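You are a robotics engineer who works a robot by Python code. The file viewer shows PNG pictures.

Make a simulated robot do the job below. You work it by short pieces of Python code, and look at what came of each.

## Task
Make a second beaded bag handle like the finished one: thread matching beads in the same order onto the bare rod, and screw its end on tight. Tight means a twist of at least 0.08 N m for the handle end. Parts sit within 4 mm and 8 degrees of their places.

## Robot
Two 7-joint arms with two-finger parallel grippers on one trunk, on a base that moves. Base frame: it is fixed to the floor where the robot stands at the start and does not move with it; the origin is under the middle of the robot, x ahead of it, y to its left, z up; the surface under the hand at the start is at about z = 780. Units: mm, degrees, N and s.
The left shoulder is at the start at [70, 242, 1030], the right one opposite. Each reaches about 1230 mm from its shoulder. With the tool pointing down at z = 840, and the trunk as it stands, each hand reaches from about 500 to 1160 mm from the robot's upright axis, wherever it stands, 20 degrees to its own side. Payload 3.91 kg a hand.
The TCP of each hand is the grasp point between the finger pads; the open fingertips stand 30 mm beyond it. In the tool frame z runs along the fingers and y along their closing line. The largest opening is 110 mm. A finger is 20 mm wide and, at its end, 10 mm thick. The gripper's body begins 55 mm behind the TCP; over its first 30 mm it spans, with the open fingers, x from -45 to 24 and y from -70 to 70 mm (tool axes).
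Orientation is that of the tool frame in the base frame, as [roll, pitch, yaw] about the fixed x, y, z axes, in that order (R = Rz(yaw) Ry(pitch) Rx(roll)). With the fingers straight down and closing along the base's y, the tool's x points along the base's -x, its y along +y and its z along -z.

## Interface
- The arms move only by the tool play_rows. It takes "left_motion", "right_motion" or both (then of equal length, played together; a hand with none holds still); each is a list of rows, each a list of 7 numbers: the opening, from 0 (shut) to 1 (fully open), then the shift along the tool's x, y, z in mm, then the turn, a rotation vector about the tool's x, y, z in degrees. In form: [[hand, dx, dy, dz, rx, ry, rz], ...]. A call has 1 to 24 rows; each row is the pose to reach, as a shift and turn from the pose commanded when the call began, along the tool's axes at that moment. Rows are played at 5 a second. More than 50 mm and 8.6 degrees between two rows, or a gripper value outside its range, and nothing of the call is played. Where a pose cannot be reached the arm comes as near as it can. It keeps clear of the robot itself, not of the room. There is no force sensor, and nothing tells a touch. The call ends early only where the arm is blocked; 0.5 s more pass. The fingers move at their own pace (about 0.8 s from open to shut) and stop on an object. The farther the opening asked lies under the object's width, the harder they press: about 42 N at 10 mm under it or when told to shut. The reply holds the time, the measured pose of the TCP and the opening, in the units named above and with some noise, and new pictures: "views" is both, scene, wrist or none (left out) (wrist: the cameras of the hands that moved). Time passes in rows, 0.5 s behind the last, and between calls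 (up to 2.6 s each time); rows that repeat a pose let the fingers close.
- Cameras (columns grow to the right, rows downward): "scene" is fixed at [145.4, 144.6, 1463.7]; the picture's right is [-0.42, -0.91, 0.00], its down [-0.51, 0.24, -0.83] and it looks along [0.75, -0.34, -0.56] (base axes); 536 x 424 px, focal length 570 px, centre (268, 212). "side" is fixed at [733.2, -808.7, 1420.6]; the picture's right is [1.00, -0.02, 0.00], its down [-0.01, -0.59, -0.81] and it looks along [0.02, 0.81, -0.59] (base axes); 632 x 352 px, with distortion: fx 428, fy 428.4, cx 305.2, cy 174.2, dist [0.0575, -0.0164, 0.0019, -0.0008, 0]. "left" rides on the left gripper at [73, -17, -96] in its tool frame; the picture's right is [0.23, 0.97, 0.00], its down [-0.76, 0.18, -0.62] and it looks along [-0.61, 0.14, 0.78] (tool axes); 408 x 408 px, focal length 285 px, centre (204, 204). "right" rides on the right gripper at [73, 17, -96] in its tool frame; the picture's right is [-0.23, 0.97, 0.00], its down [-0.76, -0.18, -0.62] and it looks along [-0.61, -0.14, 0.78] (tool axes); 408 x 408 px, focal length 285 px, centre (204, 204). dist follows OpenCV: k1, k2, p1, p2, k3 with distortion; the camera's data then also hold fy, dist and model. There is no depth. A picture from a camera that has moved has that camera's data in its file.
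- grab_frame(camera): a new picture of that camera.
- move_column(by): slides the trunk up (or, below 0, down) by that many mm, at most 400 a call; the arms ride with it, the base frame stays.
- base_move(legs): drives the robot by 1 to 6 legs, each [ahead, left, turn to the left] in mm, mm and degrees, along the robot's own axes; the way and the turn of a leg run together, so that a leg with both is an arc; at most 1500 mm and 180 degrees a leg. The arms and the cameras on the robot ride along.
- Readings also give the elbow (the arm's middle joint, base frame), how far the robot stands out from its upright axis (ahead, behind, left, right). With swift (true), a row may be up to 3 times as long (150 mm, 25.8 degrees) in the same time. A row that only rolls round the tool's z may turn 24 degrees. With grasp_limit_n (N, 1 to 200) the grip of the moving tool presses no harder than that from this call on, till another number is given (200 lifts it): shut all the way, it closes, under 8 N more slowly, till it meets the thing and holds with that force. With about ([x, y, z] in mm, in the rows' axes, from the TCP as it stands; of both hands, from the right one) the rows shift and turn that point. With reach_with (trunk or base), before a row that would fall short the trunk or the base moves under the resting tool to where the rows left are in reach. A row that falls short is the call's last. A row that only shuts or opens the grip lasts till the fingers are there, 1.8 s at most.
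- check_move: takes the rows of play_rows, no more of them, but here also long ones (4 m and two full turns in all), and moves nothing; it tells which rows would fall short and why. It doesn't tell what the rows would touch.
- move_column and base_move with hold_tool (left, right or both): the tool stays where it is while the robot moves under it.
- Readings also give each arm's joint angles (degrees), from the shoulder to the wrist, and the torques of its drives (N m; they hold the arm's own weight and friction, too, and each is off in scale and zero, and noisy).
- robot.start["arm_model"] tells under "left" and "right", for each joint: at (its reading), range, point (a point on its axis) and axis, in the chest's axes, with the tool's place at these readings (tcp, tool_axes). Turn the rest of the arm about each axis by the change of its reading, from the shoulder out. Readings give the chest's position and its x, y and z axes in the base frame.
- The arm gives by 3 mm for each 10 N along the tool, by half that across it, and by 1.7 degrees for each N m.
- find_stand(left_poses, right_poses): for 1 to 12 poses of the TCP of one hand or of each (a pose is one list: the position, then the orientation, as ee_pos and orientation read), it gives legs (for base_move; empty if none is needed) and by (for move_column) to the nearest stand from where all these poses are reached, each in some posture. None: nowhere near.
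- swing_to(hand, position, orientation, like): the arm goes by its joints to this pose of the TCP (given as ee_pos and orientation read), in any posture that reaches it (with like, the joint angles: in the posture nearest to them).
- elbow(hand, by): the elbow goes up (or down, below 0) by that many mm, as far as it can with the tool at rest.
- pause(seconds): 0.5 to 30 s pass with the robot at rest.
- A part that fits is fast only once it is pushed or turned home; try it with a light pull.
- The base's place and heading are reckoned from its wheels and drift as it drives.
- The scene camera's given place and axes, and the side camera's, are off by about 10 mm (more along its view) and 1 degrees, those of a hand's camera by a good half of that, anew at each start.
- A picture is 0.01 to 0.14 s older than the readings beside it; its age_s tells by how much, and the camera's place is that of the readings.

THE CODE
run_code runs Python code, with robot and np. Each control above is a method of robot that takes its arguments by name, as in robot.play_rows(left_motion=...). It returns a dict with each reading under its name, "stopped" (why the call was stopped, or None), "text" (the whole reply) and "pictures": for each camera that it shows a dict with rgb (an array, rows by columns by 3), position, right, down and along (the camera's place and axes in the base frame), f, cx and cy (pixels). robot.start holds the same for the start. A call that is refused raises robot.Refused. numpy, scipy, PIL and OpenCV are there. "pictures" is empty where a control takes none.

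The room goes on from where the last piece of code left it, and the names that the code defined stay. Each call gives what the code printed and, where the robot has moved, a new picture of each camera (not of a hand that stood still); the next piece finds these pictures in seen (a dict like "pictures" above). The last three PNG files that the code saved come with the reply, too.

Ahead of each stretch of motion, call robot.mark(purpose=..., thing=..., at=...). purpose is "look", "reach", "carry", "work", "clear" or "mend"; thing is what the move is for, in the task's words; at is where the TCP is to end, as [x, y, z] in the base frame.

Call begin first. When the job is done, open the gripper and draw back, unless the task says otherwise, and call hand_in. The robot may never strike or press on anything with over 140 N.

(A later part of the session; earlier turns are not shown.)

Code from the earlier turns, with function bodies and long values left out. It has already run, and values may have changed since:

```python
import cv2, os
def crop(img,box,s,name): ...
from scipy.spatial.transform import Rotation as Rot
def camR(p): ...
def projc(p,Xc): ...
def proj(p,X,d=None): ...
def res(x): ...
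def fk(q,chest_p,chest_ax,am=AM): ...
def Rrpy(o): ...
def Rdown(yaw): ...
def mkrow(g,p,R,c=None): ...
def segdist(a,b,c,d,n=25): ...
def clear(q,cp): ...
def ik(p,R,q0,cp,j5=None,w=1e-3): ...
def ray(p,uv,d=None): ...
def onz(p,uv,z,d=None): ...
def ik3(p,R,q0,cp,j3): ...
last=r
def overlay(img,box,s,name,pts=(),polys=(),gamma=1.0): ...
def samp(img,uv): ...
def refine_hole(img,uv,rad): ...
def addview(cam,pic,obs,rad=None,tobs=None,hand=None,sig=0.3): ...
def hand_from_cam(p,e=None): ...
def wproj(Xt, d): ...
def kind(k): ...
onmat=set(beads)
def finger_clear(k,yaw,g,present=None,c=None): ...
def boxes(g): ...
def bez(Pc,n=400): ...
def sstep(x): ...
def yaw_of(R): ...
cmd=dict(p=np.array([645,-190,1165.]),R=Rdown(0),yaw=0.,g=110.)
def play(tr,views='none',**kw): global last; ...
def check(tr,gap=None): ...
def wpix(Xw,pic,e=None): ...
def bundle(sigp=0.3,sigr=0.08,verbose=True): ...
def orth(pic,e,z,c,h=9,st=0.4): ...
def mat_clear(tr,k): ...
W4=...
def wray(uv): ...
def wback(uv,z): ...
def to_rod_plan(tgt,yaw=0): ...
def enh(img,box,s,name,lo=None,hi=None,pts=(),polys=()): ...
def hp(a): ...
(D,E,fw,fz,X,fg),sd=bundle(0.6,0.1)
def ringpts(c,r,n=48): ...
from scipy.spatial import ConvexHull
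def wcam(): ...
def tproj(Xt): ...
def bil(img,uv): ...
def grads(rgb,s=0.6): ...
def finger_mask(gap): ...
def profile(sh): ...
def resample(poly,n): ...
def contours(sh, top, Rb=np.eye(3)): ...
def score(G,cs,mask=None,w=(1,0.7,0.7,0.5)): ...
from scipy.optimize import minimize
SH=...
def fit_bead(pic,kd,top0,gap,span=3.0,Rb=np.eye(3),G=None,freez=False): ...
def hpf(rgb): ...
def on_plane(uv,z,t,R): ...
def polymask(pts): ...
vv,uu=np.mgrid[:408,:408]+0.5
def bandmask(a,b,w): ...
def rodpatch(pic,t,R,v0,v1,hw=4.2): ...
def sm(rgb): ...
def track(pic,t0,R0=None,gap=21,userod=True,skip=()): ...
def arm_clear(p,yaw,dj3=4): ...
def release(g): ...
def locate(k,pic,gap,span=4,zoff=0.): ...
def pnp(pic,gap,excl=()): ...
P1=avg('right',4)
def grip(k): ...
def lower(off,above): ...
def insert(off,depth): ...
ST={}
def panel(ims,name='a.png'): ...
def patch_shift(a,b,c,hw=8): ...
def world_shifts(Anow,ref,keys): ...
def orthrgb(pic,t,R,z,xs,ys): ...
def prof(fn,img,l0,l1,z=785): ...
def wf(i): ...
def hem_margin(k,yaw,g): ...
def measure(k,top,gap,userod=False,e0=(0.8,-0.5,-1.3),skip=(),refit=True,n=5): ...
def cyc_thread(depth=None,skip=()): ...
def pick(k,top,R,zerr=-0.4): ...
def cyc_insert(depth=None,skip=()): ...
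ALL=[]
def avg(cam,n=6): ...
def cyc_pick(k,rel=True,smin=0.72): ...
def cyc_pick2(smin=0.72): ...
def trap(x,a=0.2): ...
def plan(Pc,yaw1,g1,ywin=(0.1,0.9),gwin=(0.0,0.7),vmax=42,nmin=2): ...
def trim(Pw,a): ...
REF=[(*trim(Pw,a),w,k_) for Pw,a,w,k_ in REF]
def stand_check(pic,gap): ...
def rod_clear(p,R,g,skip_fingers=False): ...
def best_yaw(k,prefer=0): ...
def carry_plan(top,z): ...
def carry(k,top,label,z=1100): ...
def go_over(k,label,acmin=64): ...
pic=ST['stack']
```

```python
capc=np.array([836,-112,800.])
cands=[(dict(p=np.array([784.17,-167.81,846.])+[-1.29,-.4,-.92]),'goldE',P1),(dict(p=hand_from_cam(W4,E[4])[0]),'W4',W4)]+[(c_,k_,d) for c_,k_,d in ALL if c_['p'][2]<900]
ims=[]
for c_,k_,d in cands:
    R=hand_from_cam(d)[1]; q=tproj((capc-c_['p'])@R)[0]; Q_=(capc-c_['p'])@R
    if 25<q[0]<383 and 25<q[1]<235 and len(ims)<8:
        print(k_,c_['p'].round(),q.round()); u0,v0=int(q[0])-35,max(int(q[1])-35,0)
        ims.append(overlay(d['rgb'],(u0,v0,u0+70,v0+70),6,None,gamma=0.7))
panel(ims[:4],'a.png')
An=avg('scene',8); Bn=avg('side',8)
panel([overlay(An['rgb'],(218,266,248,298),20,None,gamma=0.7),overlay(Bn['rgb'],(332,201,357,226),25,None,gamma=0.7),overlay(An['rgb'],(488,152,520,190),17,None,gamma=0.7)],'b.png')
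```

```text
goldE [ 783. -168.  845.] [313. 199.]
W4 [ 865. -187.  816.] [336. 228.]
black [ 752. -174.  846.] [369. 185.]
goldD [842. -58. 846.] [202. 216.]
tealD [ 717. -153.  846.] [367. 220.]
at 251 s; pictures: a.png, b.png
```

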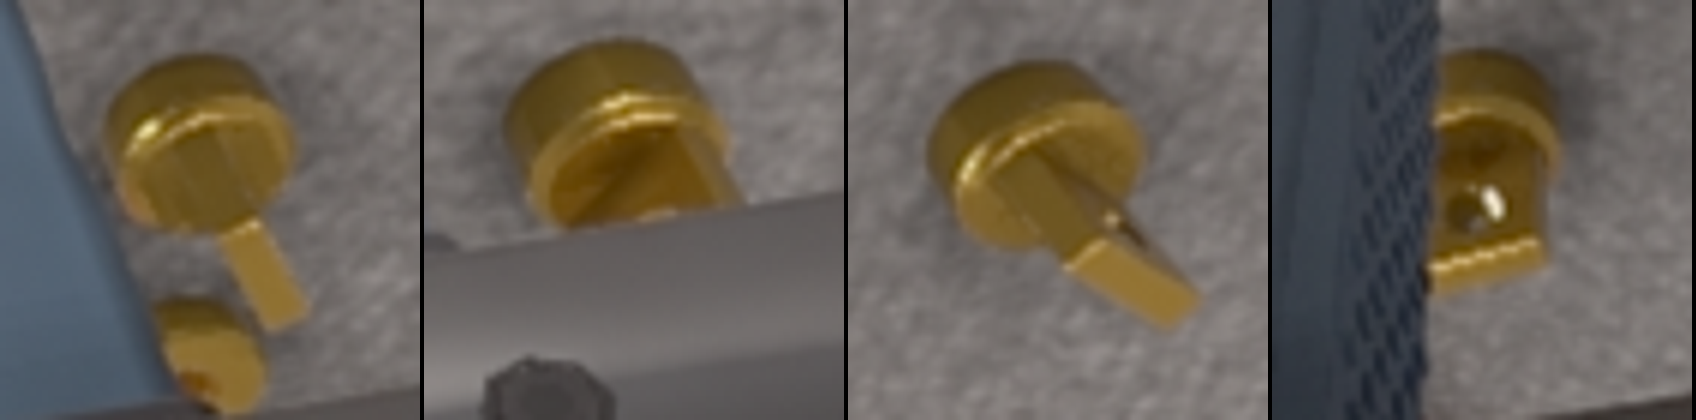

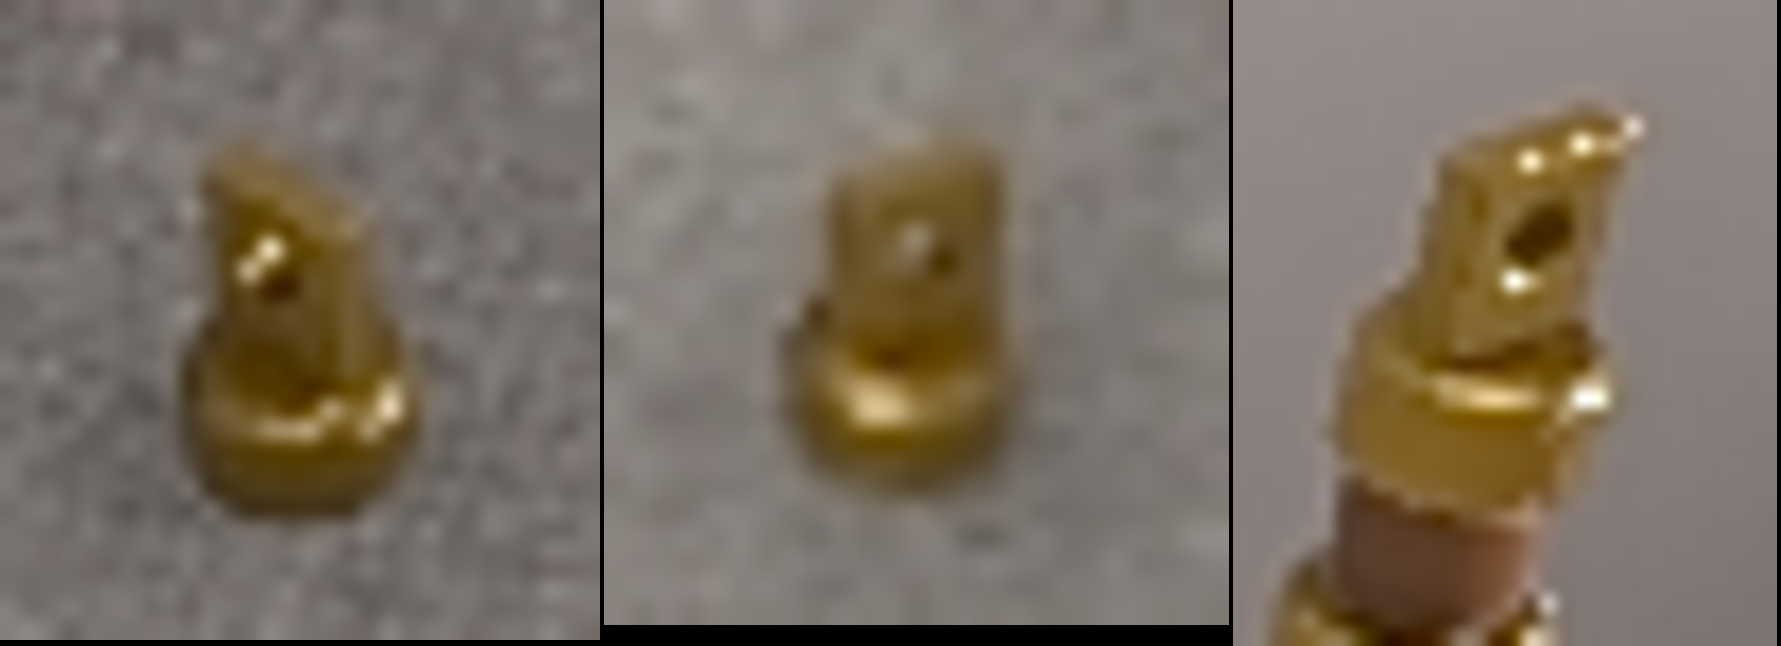

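```python
def cap_contours(cp_,c,Rb):
    # c: bottom centre in tool coords; Rb: columns = tab long axis, tab normal, up (tool coords)
    Rr,hc,w,th,H=cp_
    ring=lambda z,r,n=72:tproj(ringpts([0,0,z],r,n)@Rb.T+c)
    uv=np.vstack([ring(0,Rr-.6),ring(.6,Rr),ring(hc-1,Rr),ring(hc,Rr-1)]); hull=uv[ConvexHull(uv).vertices]; hull=np.roll(hull,-np.argmin(hull[:,1]),0)
    box=np.array([[sx*w/2,sy*th/2,z] for z in(H,hc) for sx,sy in((1,1),(1,-1),(-1,-1),(-1,1))]); b=tproj(box@Rb.T+c)
    bh=b[ConvexHull(b).vertices]; bh=np.roll(bh,-np.argmin(bh[:,1]),0)
    return [resample(hull,90),resample(b[:4],48),resample(bh,70)],bh
def cap_score(G,cp_,c,Rb,fm):
    cs,bh=cap_contours(cp_,c,Rb); tot=0; n=0
    from scipy.spatial import Delaunay
    inside=Delaunay(bh).find_simplex(cs[0])>=0
    for i,cc in enumerate(cs):
        tg=np.roll(cc,-1,0)-np.roll(cc,1,0); nn=np.c_[tg[:,1],-tg[:,0]]; nn/=np.linalg.norm(nn,axis=1)[:,None]
        g=np.sqrt(np.sqrt(sum((bil(gx,cc)*nn[:,0]+bil(gy,cc)*nn[:,1])**2 for gx,gy in G))+0.05)
        ok=(1-bil(fm,cc))*(~inside if i==0 else 1); wi=(1,1,0.5)[i]
        tot+=wi*(g*ok).sum(); n+=wi*ok.sum()
    return tot/n
def Raz(az): return Rot.from_euler('z',az,degrees=True).as_matrix()
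bl=[c for c in cands if c[1]=='black'][0]; gd=[c for c in cands if c[1]=='goldD'][0]
views=[(cands[0][0]['p']+[0,-1.25,0],hand_from_cam(P1)[1],P1,28),(bl[0]['p']+[-1.31,-1.02+0.35,-0.64],hand_from_cam(bl[2])[1],bl[2],27),(hand_from_cam(W4,E[4])[0]+[0,-1.25,0],hand_from_cam(W4,E[4])[1],W4,23.4)]
Rg=hand_from_cam(gd[2])[1]; views.append((np.r_[X['goldD'][:2]+[0,0.35],792.1]-Rg@np.array([2,-0.71,53.3]),Rg,gd[2],28))
GG=[grads(v[2]['rgb']) for v in views]; FMs=[cv2.dilate(finger_mask(v[3]),np.ones((3,3))).astype(float) for v in views]
def f(x): return -sum(cap_score(G,x[3:8],v[1].T@(np.array([x[0],x[1],784.6])-v[0]),v[1].T@Raz(x[2]),fm) for v,G,fm in zip(views,GG,FMs))
best=None
for az in(18,25,32):
  for H in(28,30):
    x0=np.array([835.8,-112,az,10,10.5,15,5,H]); o=minimize(f,x0,method='Nelder-Mead',options=dict(initial_simplex=x0+np.vstack([np.zeros(8),np.diag([.8,.8,4,.5,.8,1,.6,1])]),maxfev=500,xatol=.03,fatol=1e-3))
    print(o.x.round(2),round(o.fun,3))
    if best is None or o.fun<best.fun: best=o
x=best.x; CAP=x[3:8].copy(); CAPW=np.array([x[0],x[1],784.6]); CAPAZ=x[2]
ims=[]
for v in views:
    cs,_=cap_contours(CAP,v[1].T@(CAPW-v[0]),v[1].T@Raz(CAPAZ)); q=np.vstack(cs).mean(0); u0,v0=int(q[0])-35,int(q[1])-35
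    ims.append(overlay(v[2]['rgb'],(u0,v0,u0+70,v0+70),6,None,[],cs,gamma=0.7))
panel(ims)
```

```text
[ 835.28 -111.57   20.95   10.24    8.05   15.26    4.8    27.26] -4.475
[ 835.3  -111.54   20.56   10.15    9.27   14.76    4.77   27.14] -4.386
[ 835.23 -111.59   21.22   10.23    8.04   15.2     4.77   27.27] -4.474
[ 835.25 -111.58   21.21   10.22    8.08   15.18    4.83   27.28] -4.475
[ 835.28 -111.53   20.17   10.21    8.     15.21    4.81   27.32] -4.47
[ 835.26 -111.57   21.25   10.21    8.06   15.22    4.84   27.29] -4.475
at 251 s; pictures: a.png
```

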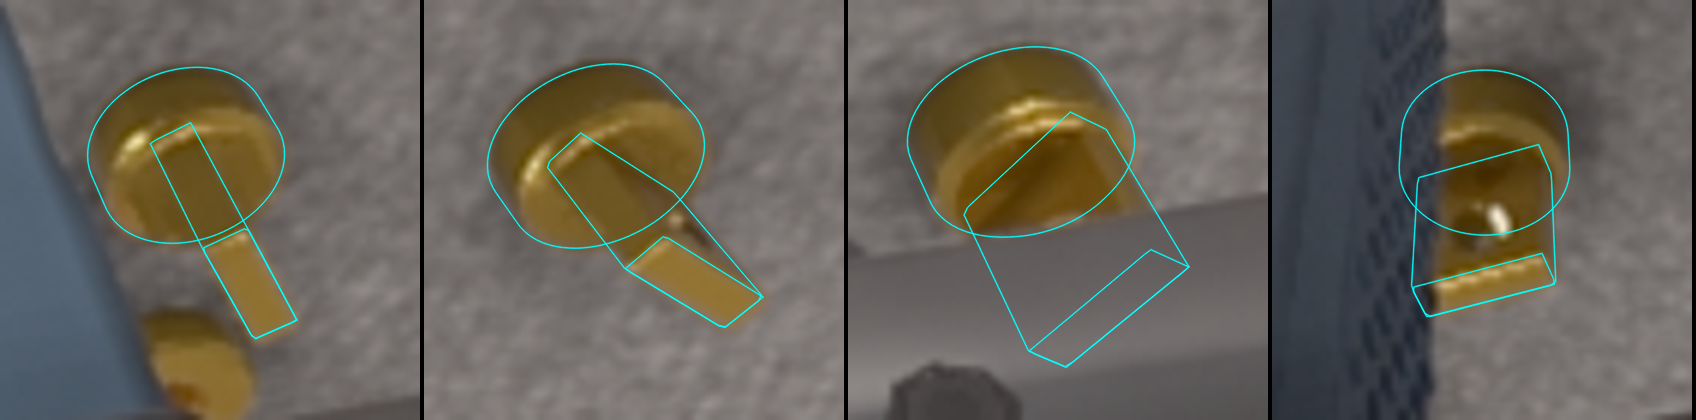

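```python
CAP[1]=9.5; STACK=1033
ST.clear(); ST.update(k='cap',ims=[])
p=cmd['p'].copy(); xy=CAPW[:2]+[0.6,0.6]
sv=cmd['g']; cmd['g']=28.
tr=plan([p+[36,0,24],[xy[0],xy[1],1090],[xy[0],xy[1],960],[*xy,900],[*xy,850]],105,28,ywin=(0.1,0.96)); cmd['g']=sv
print([round(rod_clear(pp,Rdown(yy),gg)[0]) for gg,pp,yy in tr]); check(tr)
release(28)
robot.mark(purpose="reach",thing="handle end",at=[float(CAPW[0]),float(CAPW[1]),817.])
play(tr,views='wrist')
def fit_cap(pic,gap,c0,az0,R,freez=False,azspan=0,span=2.0):
    G=grads(pic['rgb']); fm=cv2.dilate(finger_mask(gap),np.ones((2,2))).astype(float)
    f=lambda x:-cap_score(G,CAP,np.array([x[0],x[1],c0[2]+(x[3] if freez else 0)]),R.T@Raz(x[2]),fm)
    grid=[(c0[0]+dx,c0[1]+dy,az0+da,0) for dx in np.arange(-span,span+.1,1) for dy in np.arange(-span,span+.1,1) for da in np.arange(-azspan,azspan+.1,6)]
    x0=np.array(min(grid,key=f)); n=4 if freez else 3
    o=minimize(lambda y:f(np.r_[y,0][:4]),x0[:n],method='Nelder-Mead',options=dict(initial_simplex=x0[:n]+np.vstack([np.zeros(n),np.diag([.4,.4,3,.5][:n])]),xatol=.02,fatol=1e-4))
    c=np.array([o.x[0],o.x[1],c0[2]+(o.x[3] if freez else 0)])
    return c,o.x[2],-o.fun,cap_contours(CAP,c,R.T@Raz(o.x[2]))[0]
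C1=avg('right',5); R=hand_from_cam(C1)[1]
c,az,s,cs=fit_cap(C1,28,R.T@(CAPW-cmd['p']+[0,0,0.4]),CAPAZ,R); print(c,az,s,R@c)
An=avg('scene',6)
panel([overlay(C1['rgb'],(170,85,260,190),8,None,[],cs,gamma=0.8),overlay(An['rgb'],(315,228,352,285),15,None,[proj(An,[*X['rodtop'][:2],z],D['scene'])[0] for z in(1020,1030,1040)],gamma=0.8)])
```

```text
[3, 3, 2, 5, 19, 40, 63, 84, 93, 88, 88, 95, 107, 120, 128, 139, 149, 153, 154, 153, 153, 153, 153]
rows 23 clear [  2. 199.] every row is in reach
t=251.4 n=1 cmd=[ 603.78 -155.59 1055.89] y=0.0 err=[-2.2 -0.9  1.3] rot=[ 0.2  0.2 -0.2] gap=28.3 q=[97.0, 44.5, -120.1, 123.8, 79.3, -66.3, 80.5] stopped=None
t=256.5 n=23 cmd=[ 835.88 -110.97  850.  ] y=105.0 err=[-0.1 -0.4  1.9] rot=[-0.15  0.17 -0.3 ] gap=28.3 q=[81.2, 24.5, -119.2, 78.5, 87.5, -56.2, -47.8] stopped=None
[-0.73 -0.86 65.  ] 20.864037365435298 1.0212626999174448 [  0.48   0.69 -65.01]
at 257 s; pictures: scene, right, side, a.png
```

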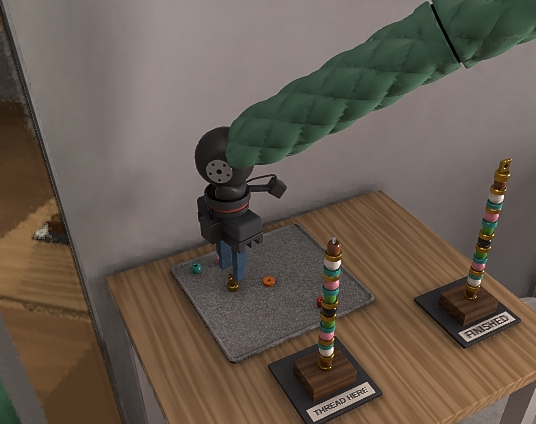

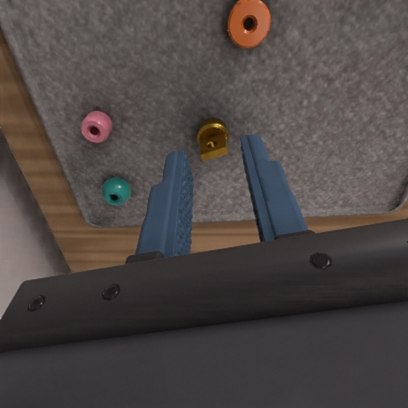

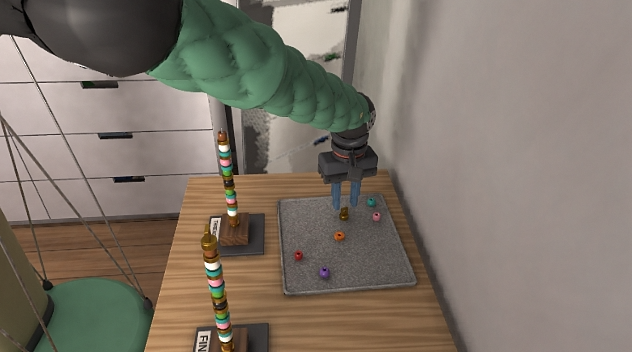

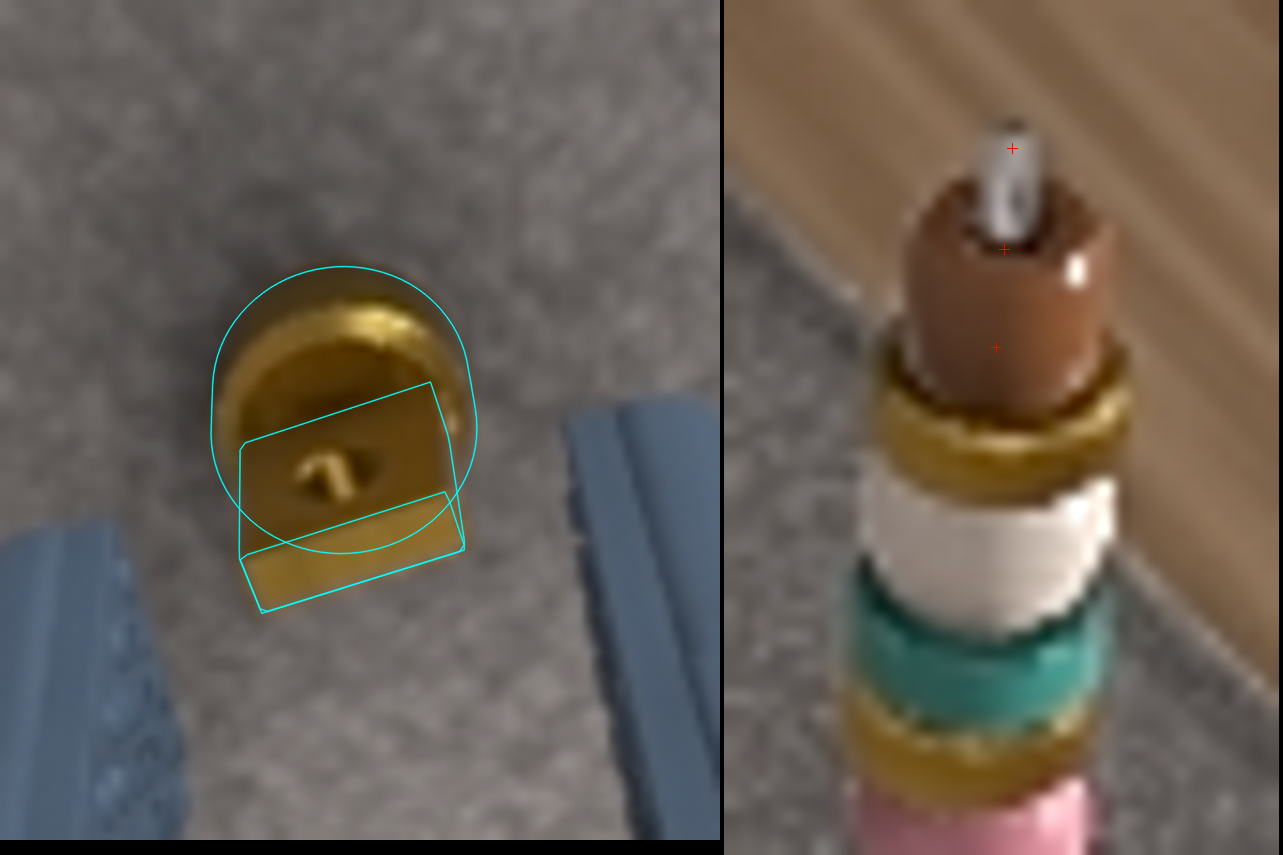

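```python
p=cmd['p']+[0.3,0.3,0]
play(plan([[*p[:2],838],[*p[:2],817.3]],105,28,vmax=12),views='wrist')
C2=avg('right',5); R=hand_from_cam(C2)[1]
# hand height from the mat's texture and the spare beads
SH['orange']=dict(SH['teal']); SH['tealround']=dict(SH['pink']); SH['pinkbarrel']=dict(SH['green'])
pn=pnp(C2,28); print(pn,pnp(C1,28) if False else '')
ze=pn[0][2] if pn[0] is not None else -0.3
c,az,s,cs=fit_cap(C2,28,np.array([0,0,cmd['p'][2]+ze-784.6]),CAPAZ,R); print(c,az,s)
im1=overlay(C2['rgb'],(175,120,255,215),8,None,[],cs,gamma=0.8); panel([im1])
assert abs(c[1])<2 and abs(c[0])<2
play([(0,cmd['p'],cmd['yaw'])],grasp_limit_n=8); onmat.discard('cap')
C3=avg('right',5); gapc=last['right_finger_gap']
cc,az,s,cs=fit_cap(C3,gapc,np.array([c[0],0,c[2]]),az,R); print(cc,az,s,pnp(C3,gapc),fit_cap(C3,gapc,cc,az,R,freez=True,span=0)[:3])
panel([im1,overlay(C3['rgb'],(175,120,255,215),8,None,[],cs,gamma=0.8)])
```

```text
t=257.7 n=4 cmd=[ 836.18 -110.67  817.3 ] y=105.0 err=[0.3 1.  0.4] rot=[-0.15  0.17 -0.3 ] gap=28.3 q=[78.5, 23.3, -118.9, 75.4, 86.7, -55.1, -48.8] stopped=None
(array([-0.7 , -0.36,  0.27]), 3, 0.3) 
[-0.25  0.68 32.97] 21.254340403315716 0.9330019716082577
t=258.7 n=1 cmd=[ 836.18 -110.67  817.3 ] y=105.0 err=[0.2 0.7 0.6] rot=[0.14 0.25 0.3 ] gap=19.5 q=[78.4, 23.5, -118.7, 75.4, 86.8, -54.9, -49.5] stopped=None
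[-1.1   0.21 32.97] 20.44580566155988 0.95213333492447 (array([-0.77, -0.49,  0.38]), 3, 0.44) (array([-0.05,  0.3 , 31.32]), np.float64(20.8664105518059), np.float64(0.9609735959341824))
at 259 s; pictures: scene, right, side, a.png
```

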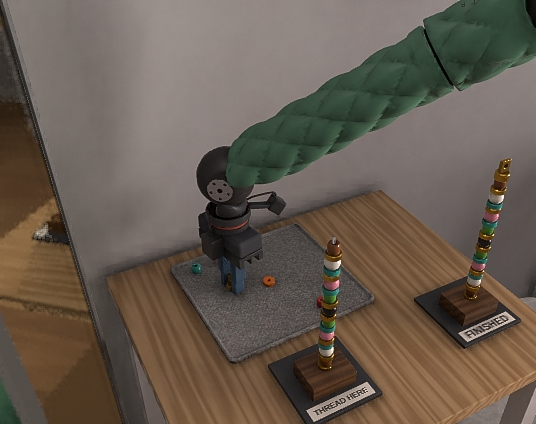

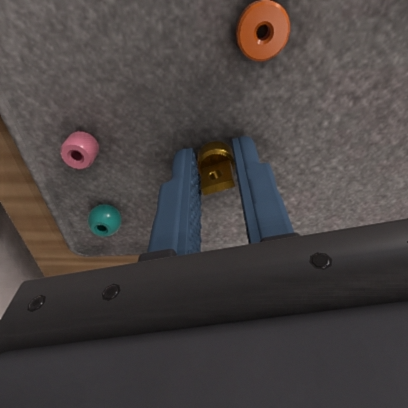

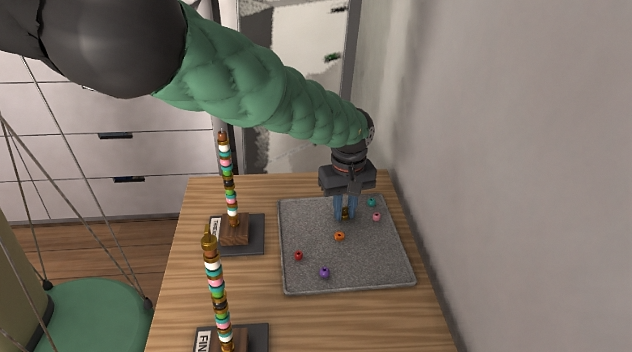

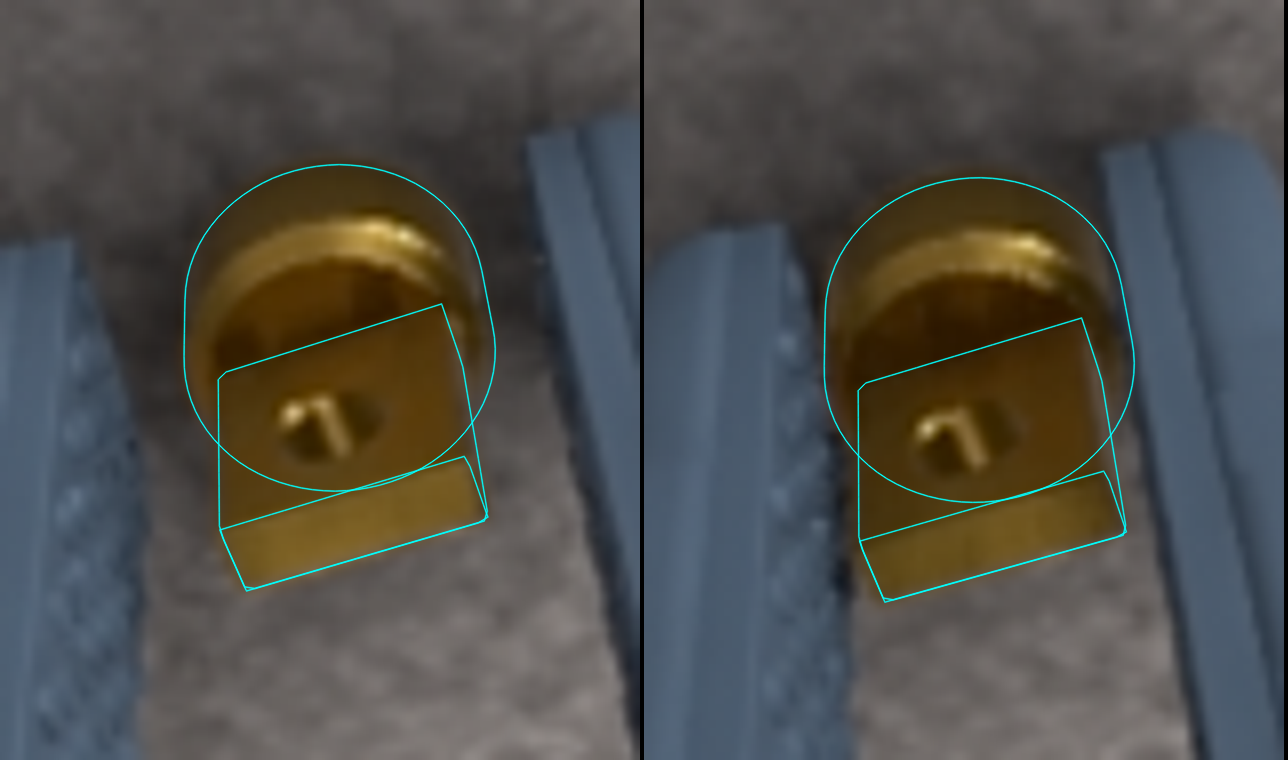

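```python
cc=np.array([-0.95,0.1,33.0]); Y0=230
tgt=np.r_[X['rodtop'][:2]-(Rdown(Y0)@cc)[:2]-[0.1,-0.6],1097.]
p0=cmd['p']; d=p0[:2]-tgt[:2]; u=d/np.linalg.norm(d)
tr=plan([[p0[0],p0[1],900],[p0[0],p0[1],1010],[*(tgt[:2]+d*0.85),1155],[*(tgt[:2]+u*10),1150],[*tgt[:2],1135],tgt],Y0,0,ywin=(0.03,0.98))
c=check(tr,gap=20)
robot.mark(purpose="carry",thing="handle end onto the rod",at=[float(tgt[0]),float(tgt[1]),1071.])
assert c.min()>15
play(tr,views='wrist')
K1=avg('right',8); An=avg('scene',8); Bn=avg('side',8)
tK,RK,_,nf,_=track(K1,cmd['p']+[0,-0.5,0],R0=hand_from_cam(K1)[1],gap=20,userod=False,skip=('block',))
print(tK-cmd['p'],nf,np.degrees(Rot.from_matrix(RK@cmd['R'].T).as_rotvec()))
c2,az,s,cs=fit_cap(K1,gapc,cc,CAPAZ+125,RK,span=1); print(c2,az,s,'bottom-tip',tK+RK@c2-X['rodtop'])
panel([overlay(K1['rgb'],(180,100,255,205),10,None,[],cs+[tproj((ringpts(X['rodtop']-[0,0,dz],r_)-tK)@RK) for dz,r_ in((0,1),(8.7,6.8))],gamma=0.8),overlay(K1['rgb'],(190,108,240,160),15,None,gamma=0.8)])
```

```text
rows 23 clear [ 25. 204.] every row is in reach
t=263.5 n=23 cmd=[ 604.41 -154.78 1097.  ] y=230.0 err=[-0.6 -1.1  2. ] rot=[ 0.   0.  -0.1] gap=19.5 q=[101.3, 45.0, -119.5, 125.4, 83.5, -67.9, -150.2] stopped=None
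[-0.48 -0.09  0.21] 0.6935579645389524 [-0.45  0.2  -0.03]
[-0.72 -0.08 33.  ] 146.97029847542223 1.3135297373556478 bottom-tip [-0.69  0.55 22.83]
at 264 s; pictures: scene, right, side, a.png
```

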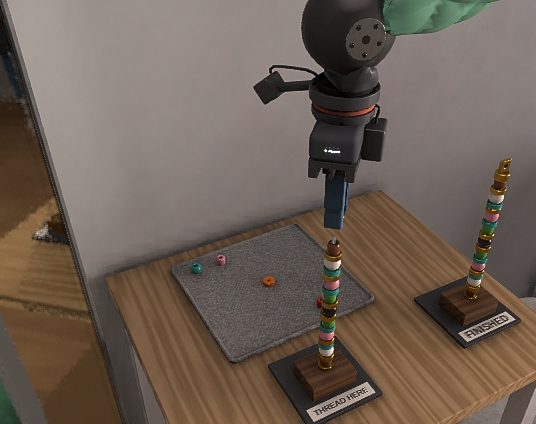

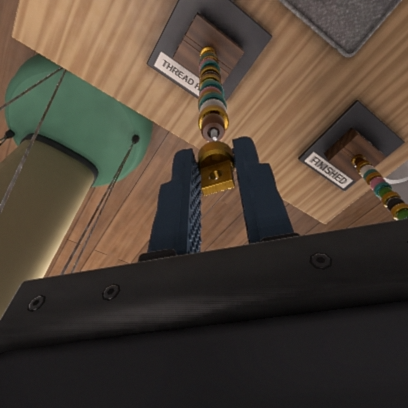

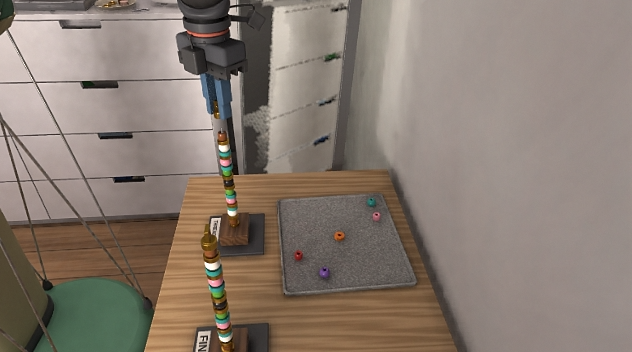

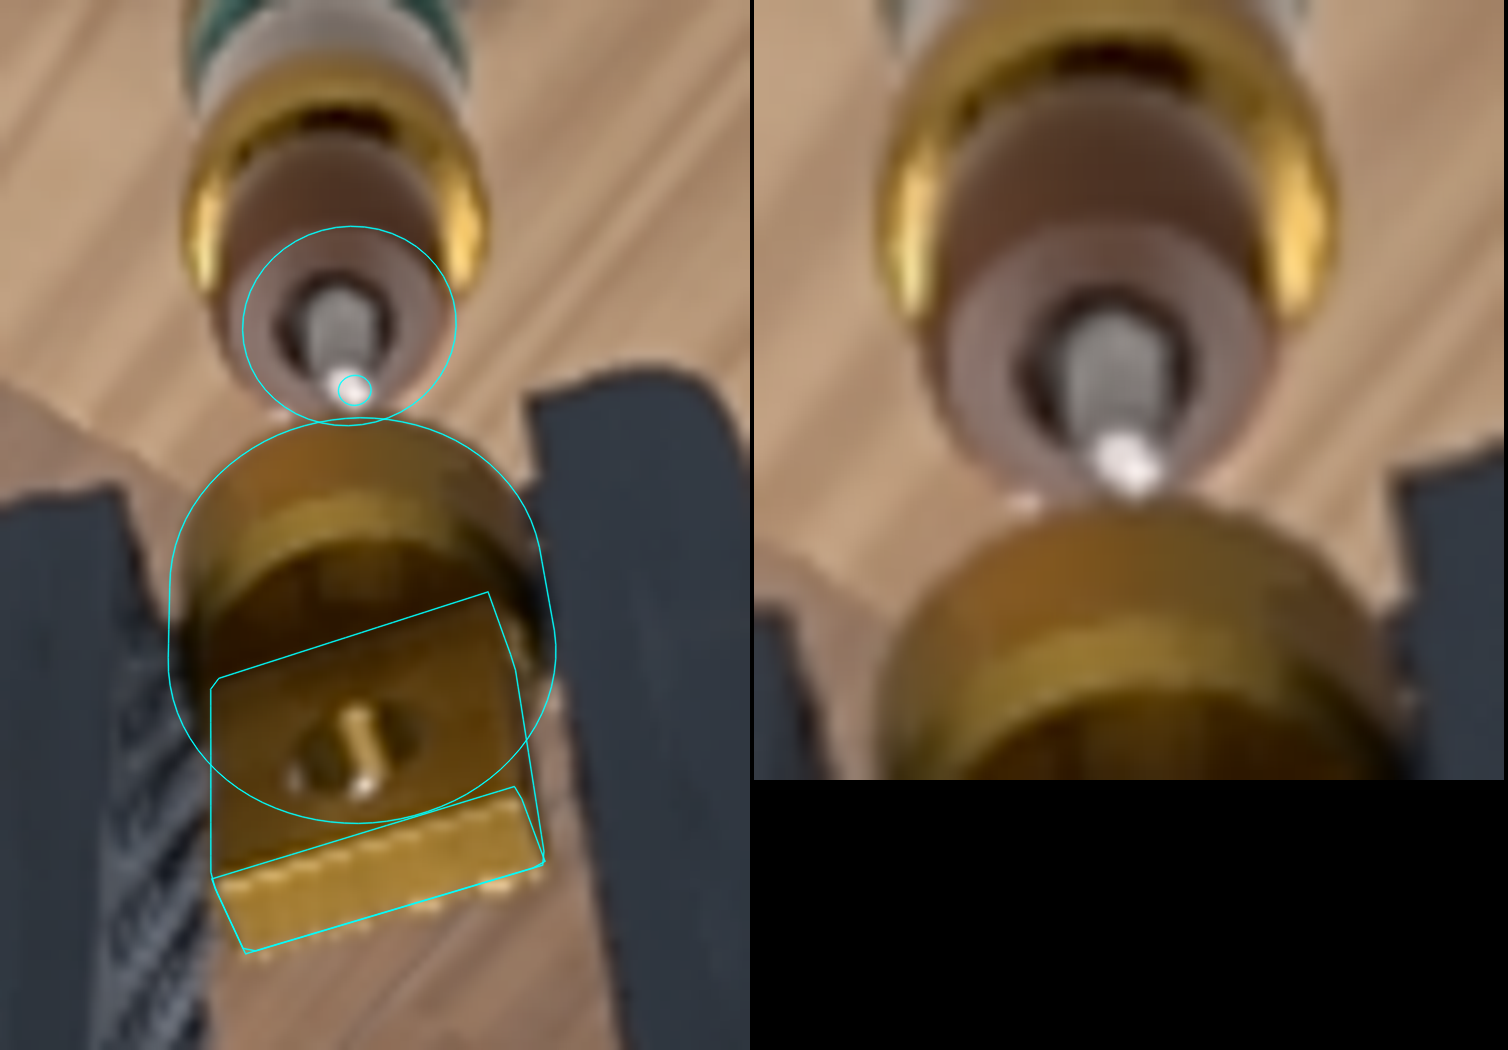

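```python
REF0=REF
RK2=hand_from_cam(K1)[1]; RK2=Rot.from_matrix([RK2,RK2,RK]).mean().as_matrix()
tip_t=wback((215.1,138.8),1097.4-X['rodtop'][2]); tK2=X['rodtop']-RK2@tip_t; print(tip_t,tK2-cmd['p'])
IK=hpf(K1['rgb'])
regsK={'tabA':(polymask([(35,3),(165,3),(140,65),(190,100),(190,135),(165,135),(20,35)]),778),
       'tabB':(polymask([(245,3),(268,3),(345,65),(400,20),(402,120),(360,92),(292,158),(300,190),(275,170),(262,135),(240,135),(238,95),(280,40)]),778),
       'label':(polymask([(160,50),(196,74),(194,96),(146,66)]),785.5),
       'flabel':(polymask([(310,150),(355,180),(346,192),(300,161)]),785.5),
       'plate':(bandmask((178,3),(150,58),7)|bandmask((232,3),(271,37),7)|bandmask((271,37),(232,94),7),784)}
REFK=[]
for k_,(m,z) in regsK.items():
    mm=m&(((uu+vv).astype(int)%2==0) if m.sum()>3000 else True); uv=np.c_[uu[mm],vv[mm]]; REFK.append((on_plane(uv,z,tK2,RK2),bil(IK,uv),1.0,k_))
REF=REFK
cc=np.array([-0.8,0,33.0]); off=tK2+RK2@cc-X['rodtop']; print(off)
e=(tK2-cmd['p'])[:2]-[0,-0.5]
p=cmd['p']-np.r_[off[:2]-0.5*e,0]
play(plan([p-[0,0,7],p-[0,0,off[2]-3]],Y0,0,vmax=8),views='wrist')
def capmeasure(name='a.png',n=6,zc=33.0,az0=None):
    K=avg('right',n); t,R,_,nf,_=track(K,cmd['p']+[0,-0.4,0.3],R0=Rdown(cmd['yaw']),gap=20,userod=False)
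    c2,az,s,cs=fit_cap(K,gapc,np.array([cc[0],0,zc]),cmd['yaw']-83.5 if az0 is None else az0,R,span=1)
    off=t+R@c2-X['rodtop']
    print('hand err',(t-cmd['p']).round(2),'rot',np.degrees(Rot.from_matrix(R@cmd['R'].T).as_rotvec()).round(2),'ncc',round(nf,3),'cap',c2.round(2),round(az,1),round(s,2),'bottom-tip',off.round(2))
    im=overlay(K['rgb'],(180,100,255,205),8,None,[],cs,gamma=0.8)
    return K,t,R,c2,az,off,im
K2,t,R,c2,az,off,im=capmeasure()
An=avg('scene',6); Bn=avg('side',6)
panel([im,overlay(An['rgb'],(315,215,355,275),14,None,gamma=0.8),overlay(Bn['rgb'],(203,105,240,150),18,None,gamma=0.8)])
```

```text
[-0.37  0.54 56.  ] [-0.54 -0.57  0.4 ]
[-0.66  0.1  23.01]
t=264.7 n=4 cmd=[ 604.8  -154.92 1076.99] y=230.0 err=[ 0.3 -0.9 -0.2] rot=[ 0.   0.  -0.1] gap=19.5 q=[99.6, 44.6, -120.1, 124.5, 81.7, -67.0, -149.9] stopped=None
hand err [ 0.02 -0.73 -0.19] rot [-0.22  0.04 -0.12] ncc 0.992 cap [-0.91 -0.14 33.  ] 146.6 1.2 bottom-tip [ 0.13 -0.21  2.41]
at 265 s; pictures: scene, right, side, a.png
```

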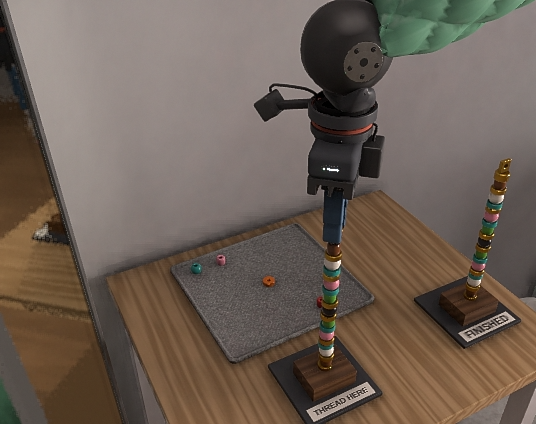

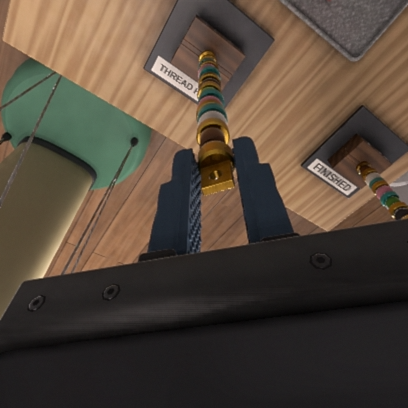

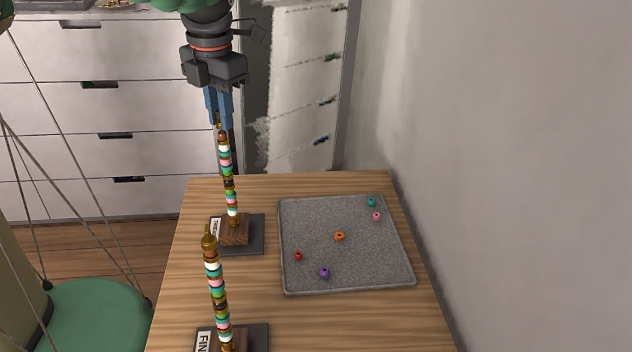

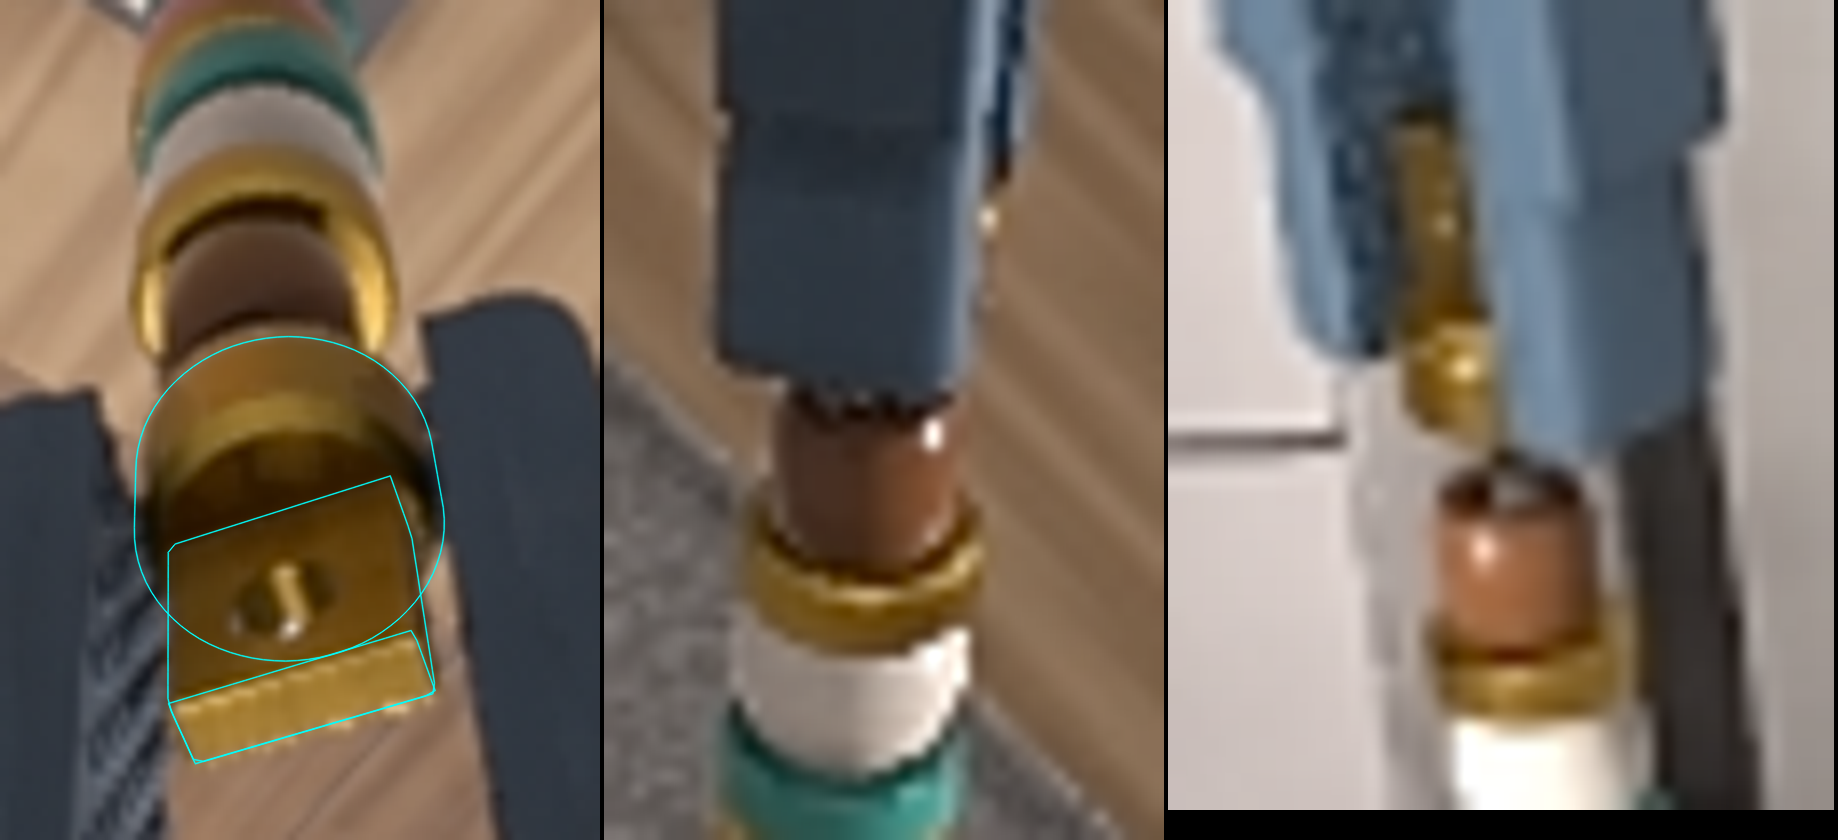

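```python
print(last['right_joint torques'])
p=cmd['p']+[-0.05,0.1,0]
play([(0,p-[0,0,dz],Y0) for dz in(1.5,3,4.5,6,7)],views='wrist'); print(last['right_joint torques'])
K3,t,R,c2,az,off,im=capmeasure()
print('cap shift px',patch_shift(K2['rgb'],K3['rgb'],(216,178),10),patch_shift(K2['rgb'],K3['rgb'],(216,156),8))
An=avg('scene',6); Bn=avg('side',6)
panel([im,overlay(An['rgb'],(315,215,355,275),14,None,gamma=0.8),overlay(Bn['rgb'],(203,105,240,150),18,None,gamma=0.8)])
```

```text
[38.89, -3.46, 17.75, -0.17, -0.17, 0.13, 0.02]
t=266.0 n=5 cmd=[ 604.75 -154.82 1069.99] y=230.0 err=[-0.5 -1.6  1.4] rot=[ 0.   0.  -0.1] gap=19.5 q=[99.0, 44.5, -120.2, 124.3, 81.1, -66.7, -149.8] stopped=None
[40.31, -3.43, 18.14, 0.21, -0.06, 0.02, -0.02]
hand err [-0.01 -0.82  0.38] rot [-0.2   0.06 -0.12] ncc 0.993 cap [-0.81 -0.   33.  ] 146.7 1.18 bottom-tip [ 0.21 -0.2  -4.02]
cap shift px (array([ 0.04, -0.04]), np.float64(0.03205796138078644)) (array([-0.01,  0.02]), np.float64(0.03021447983343935))
at 266 s; pictures: scene, right, side, a.png
```

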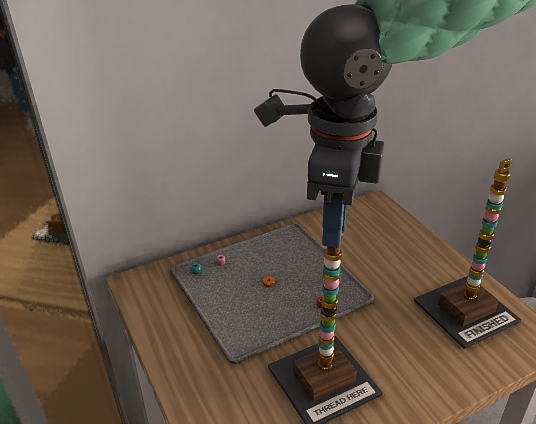

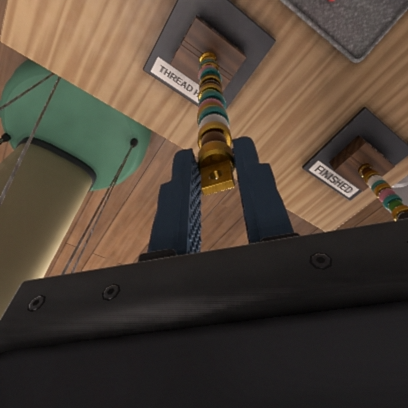

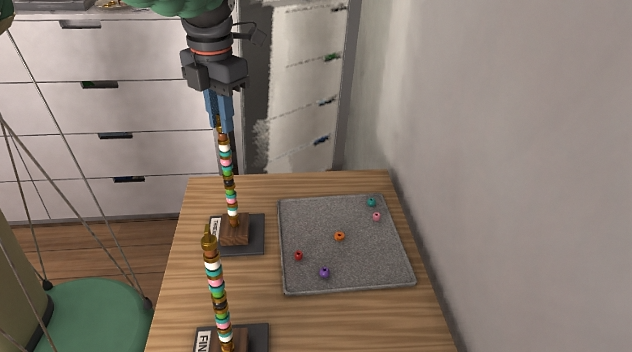

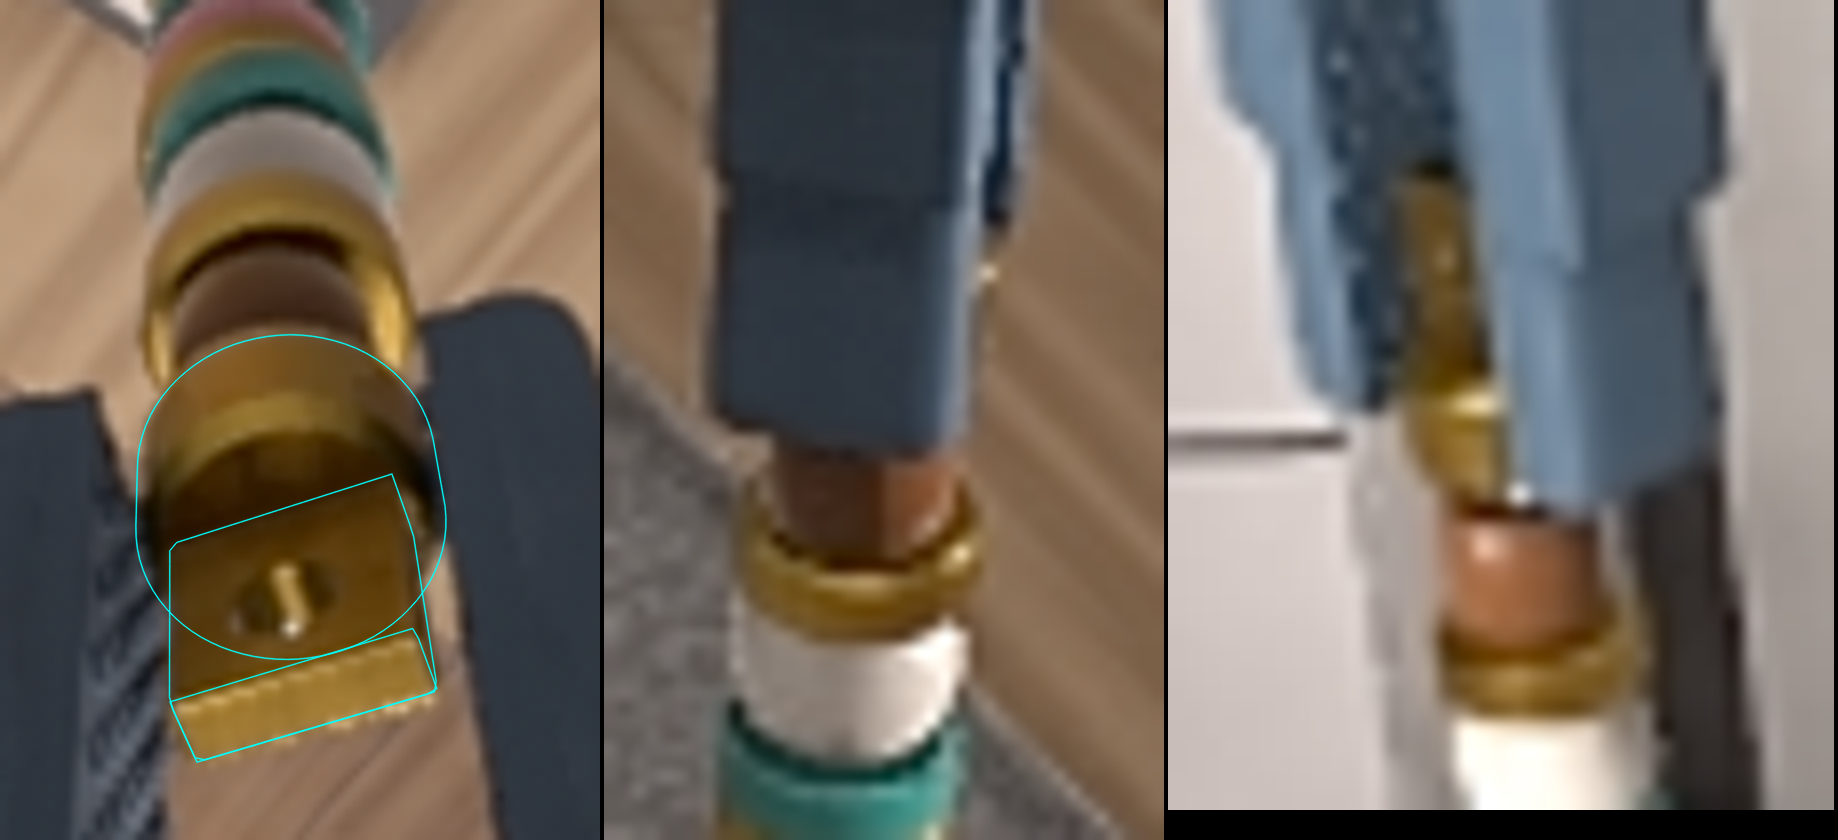

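```python
p=cmd['p'].copy()
play([(0,p-[0,0,dz],Y0) for dz in(1.2,2.5)],views='wrist'); print(last['right_joint torques'])
K4,t,R,c2,az,off,im=capmeasure()
print('cap shift px',patch_shift(K2['rgb'],K4['rgb'],(216,178),10),patch_shift(K2['rgb'],K4['rgb'],(216,156),8))
An=avg('scene',6); Bn=avg('side',6)
panel([im,overlay(An['rgb'],(315,215,355,275),14,None,gamma=0.8),overlay(Bn['rgb'],(203,105,240,150),18,None,gamma=0.8)])
```

```text
t=266.6 n=2 cmd=[ 604.75 -154.82 1067.49] y=230.0 err=[-0.2 -1.1  3.8] rot=[ 0.   0.  -0.1] gap=19.6 q=[99.0, 44.4, -120.2, 124.2, 81.1, -66.7, -149.8] stopped=None
[35.69, -2.3, 15.0, -0.75, -0.15, 0.2, -0.11]
hand err [ 0.36 -0.23  2.74] rot [-0.21  0.02 -0.1 ] ncc 0.991 cap [-0.73 -0.1  33.  ] 147.4 1.2 bottom-tip [ 0.57  0.51 -4.16]
cap shift px (array([ 0.09, -0.22]), np.float64(0.13787927474054099)) (array([0.  , 0.02]), np.float64(0.033041782282207686))
at 267 s; pictures: scene, side, a.png
```

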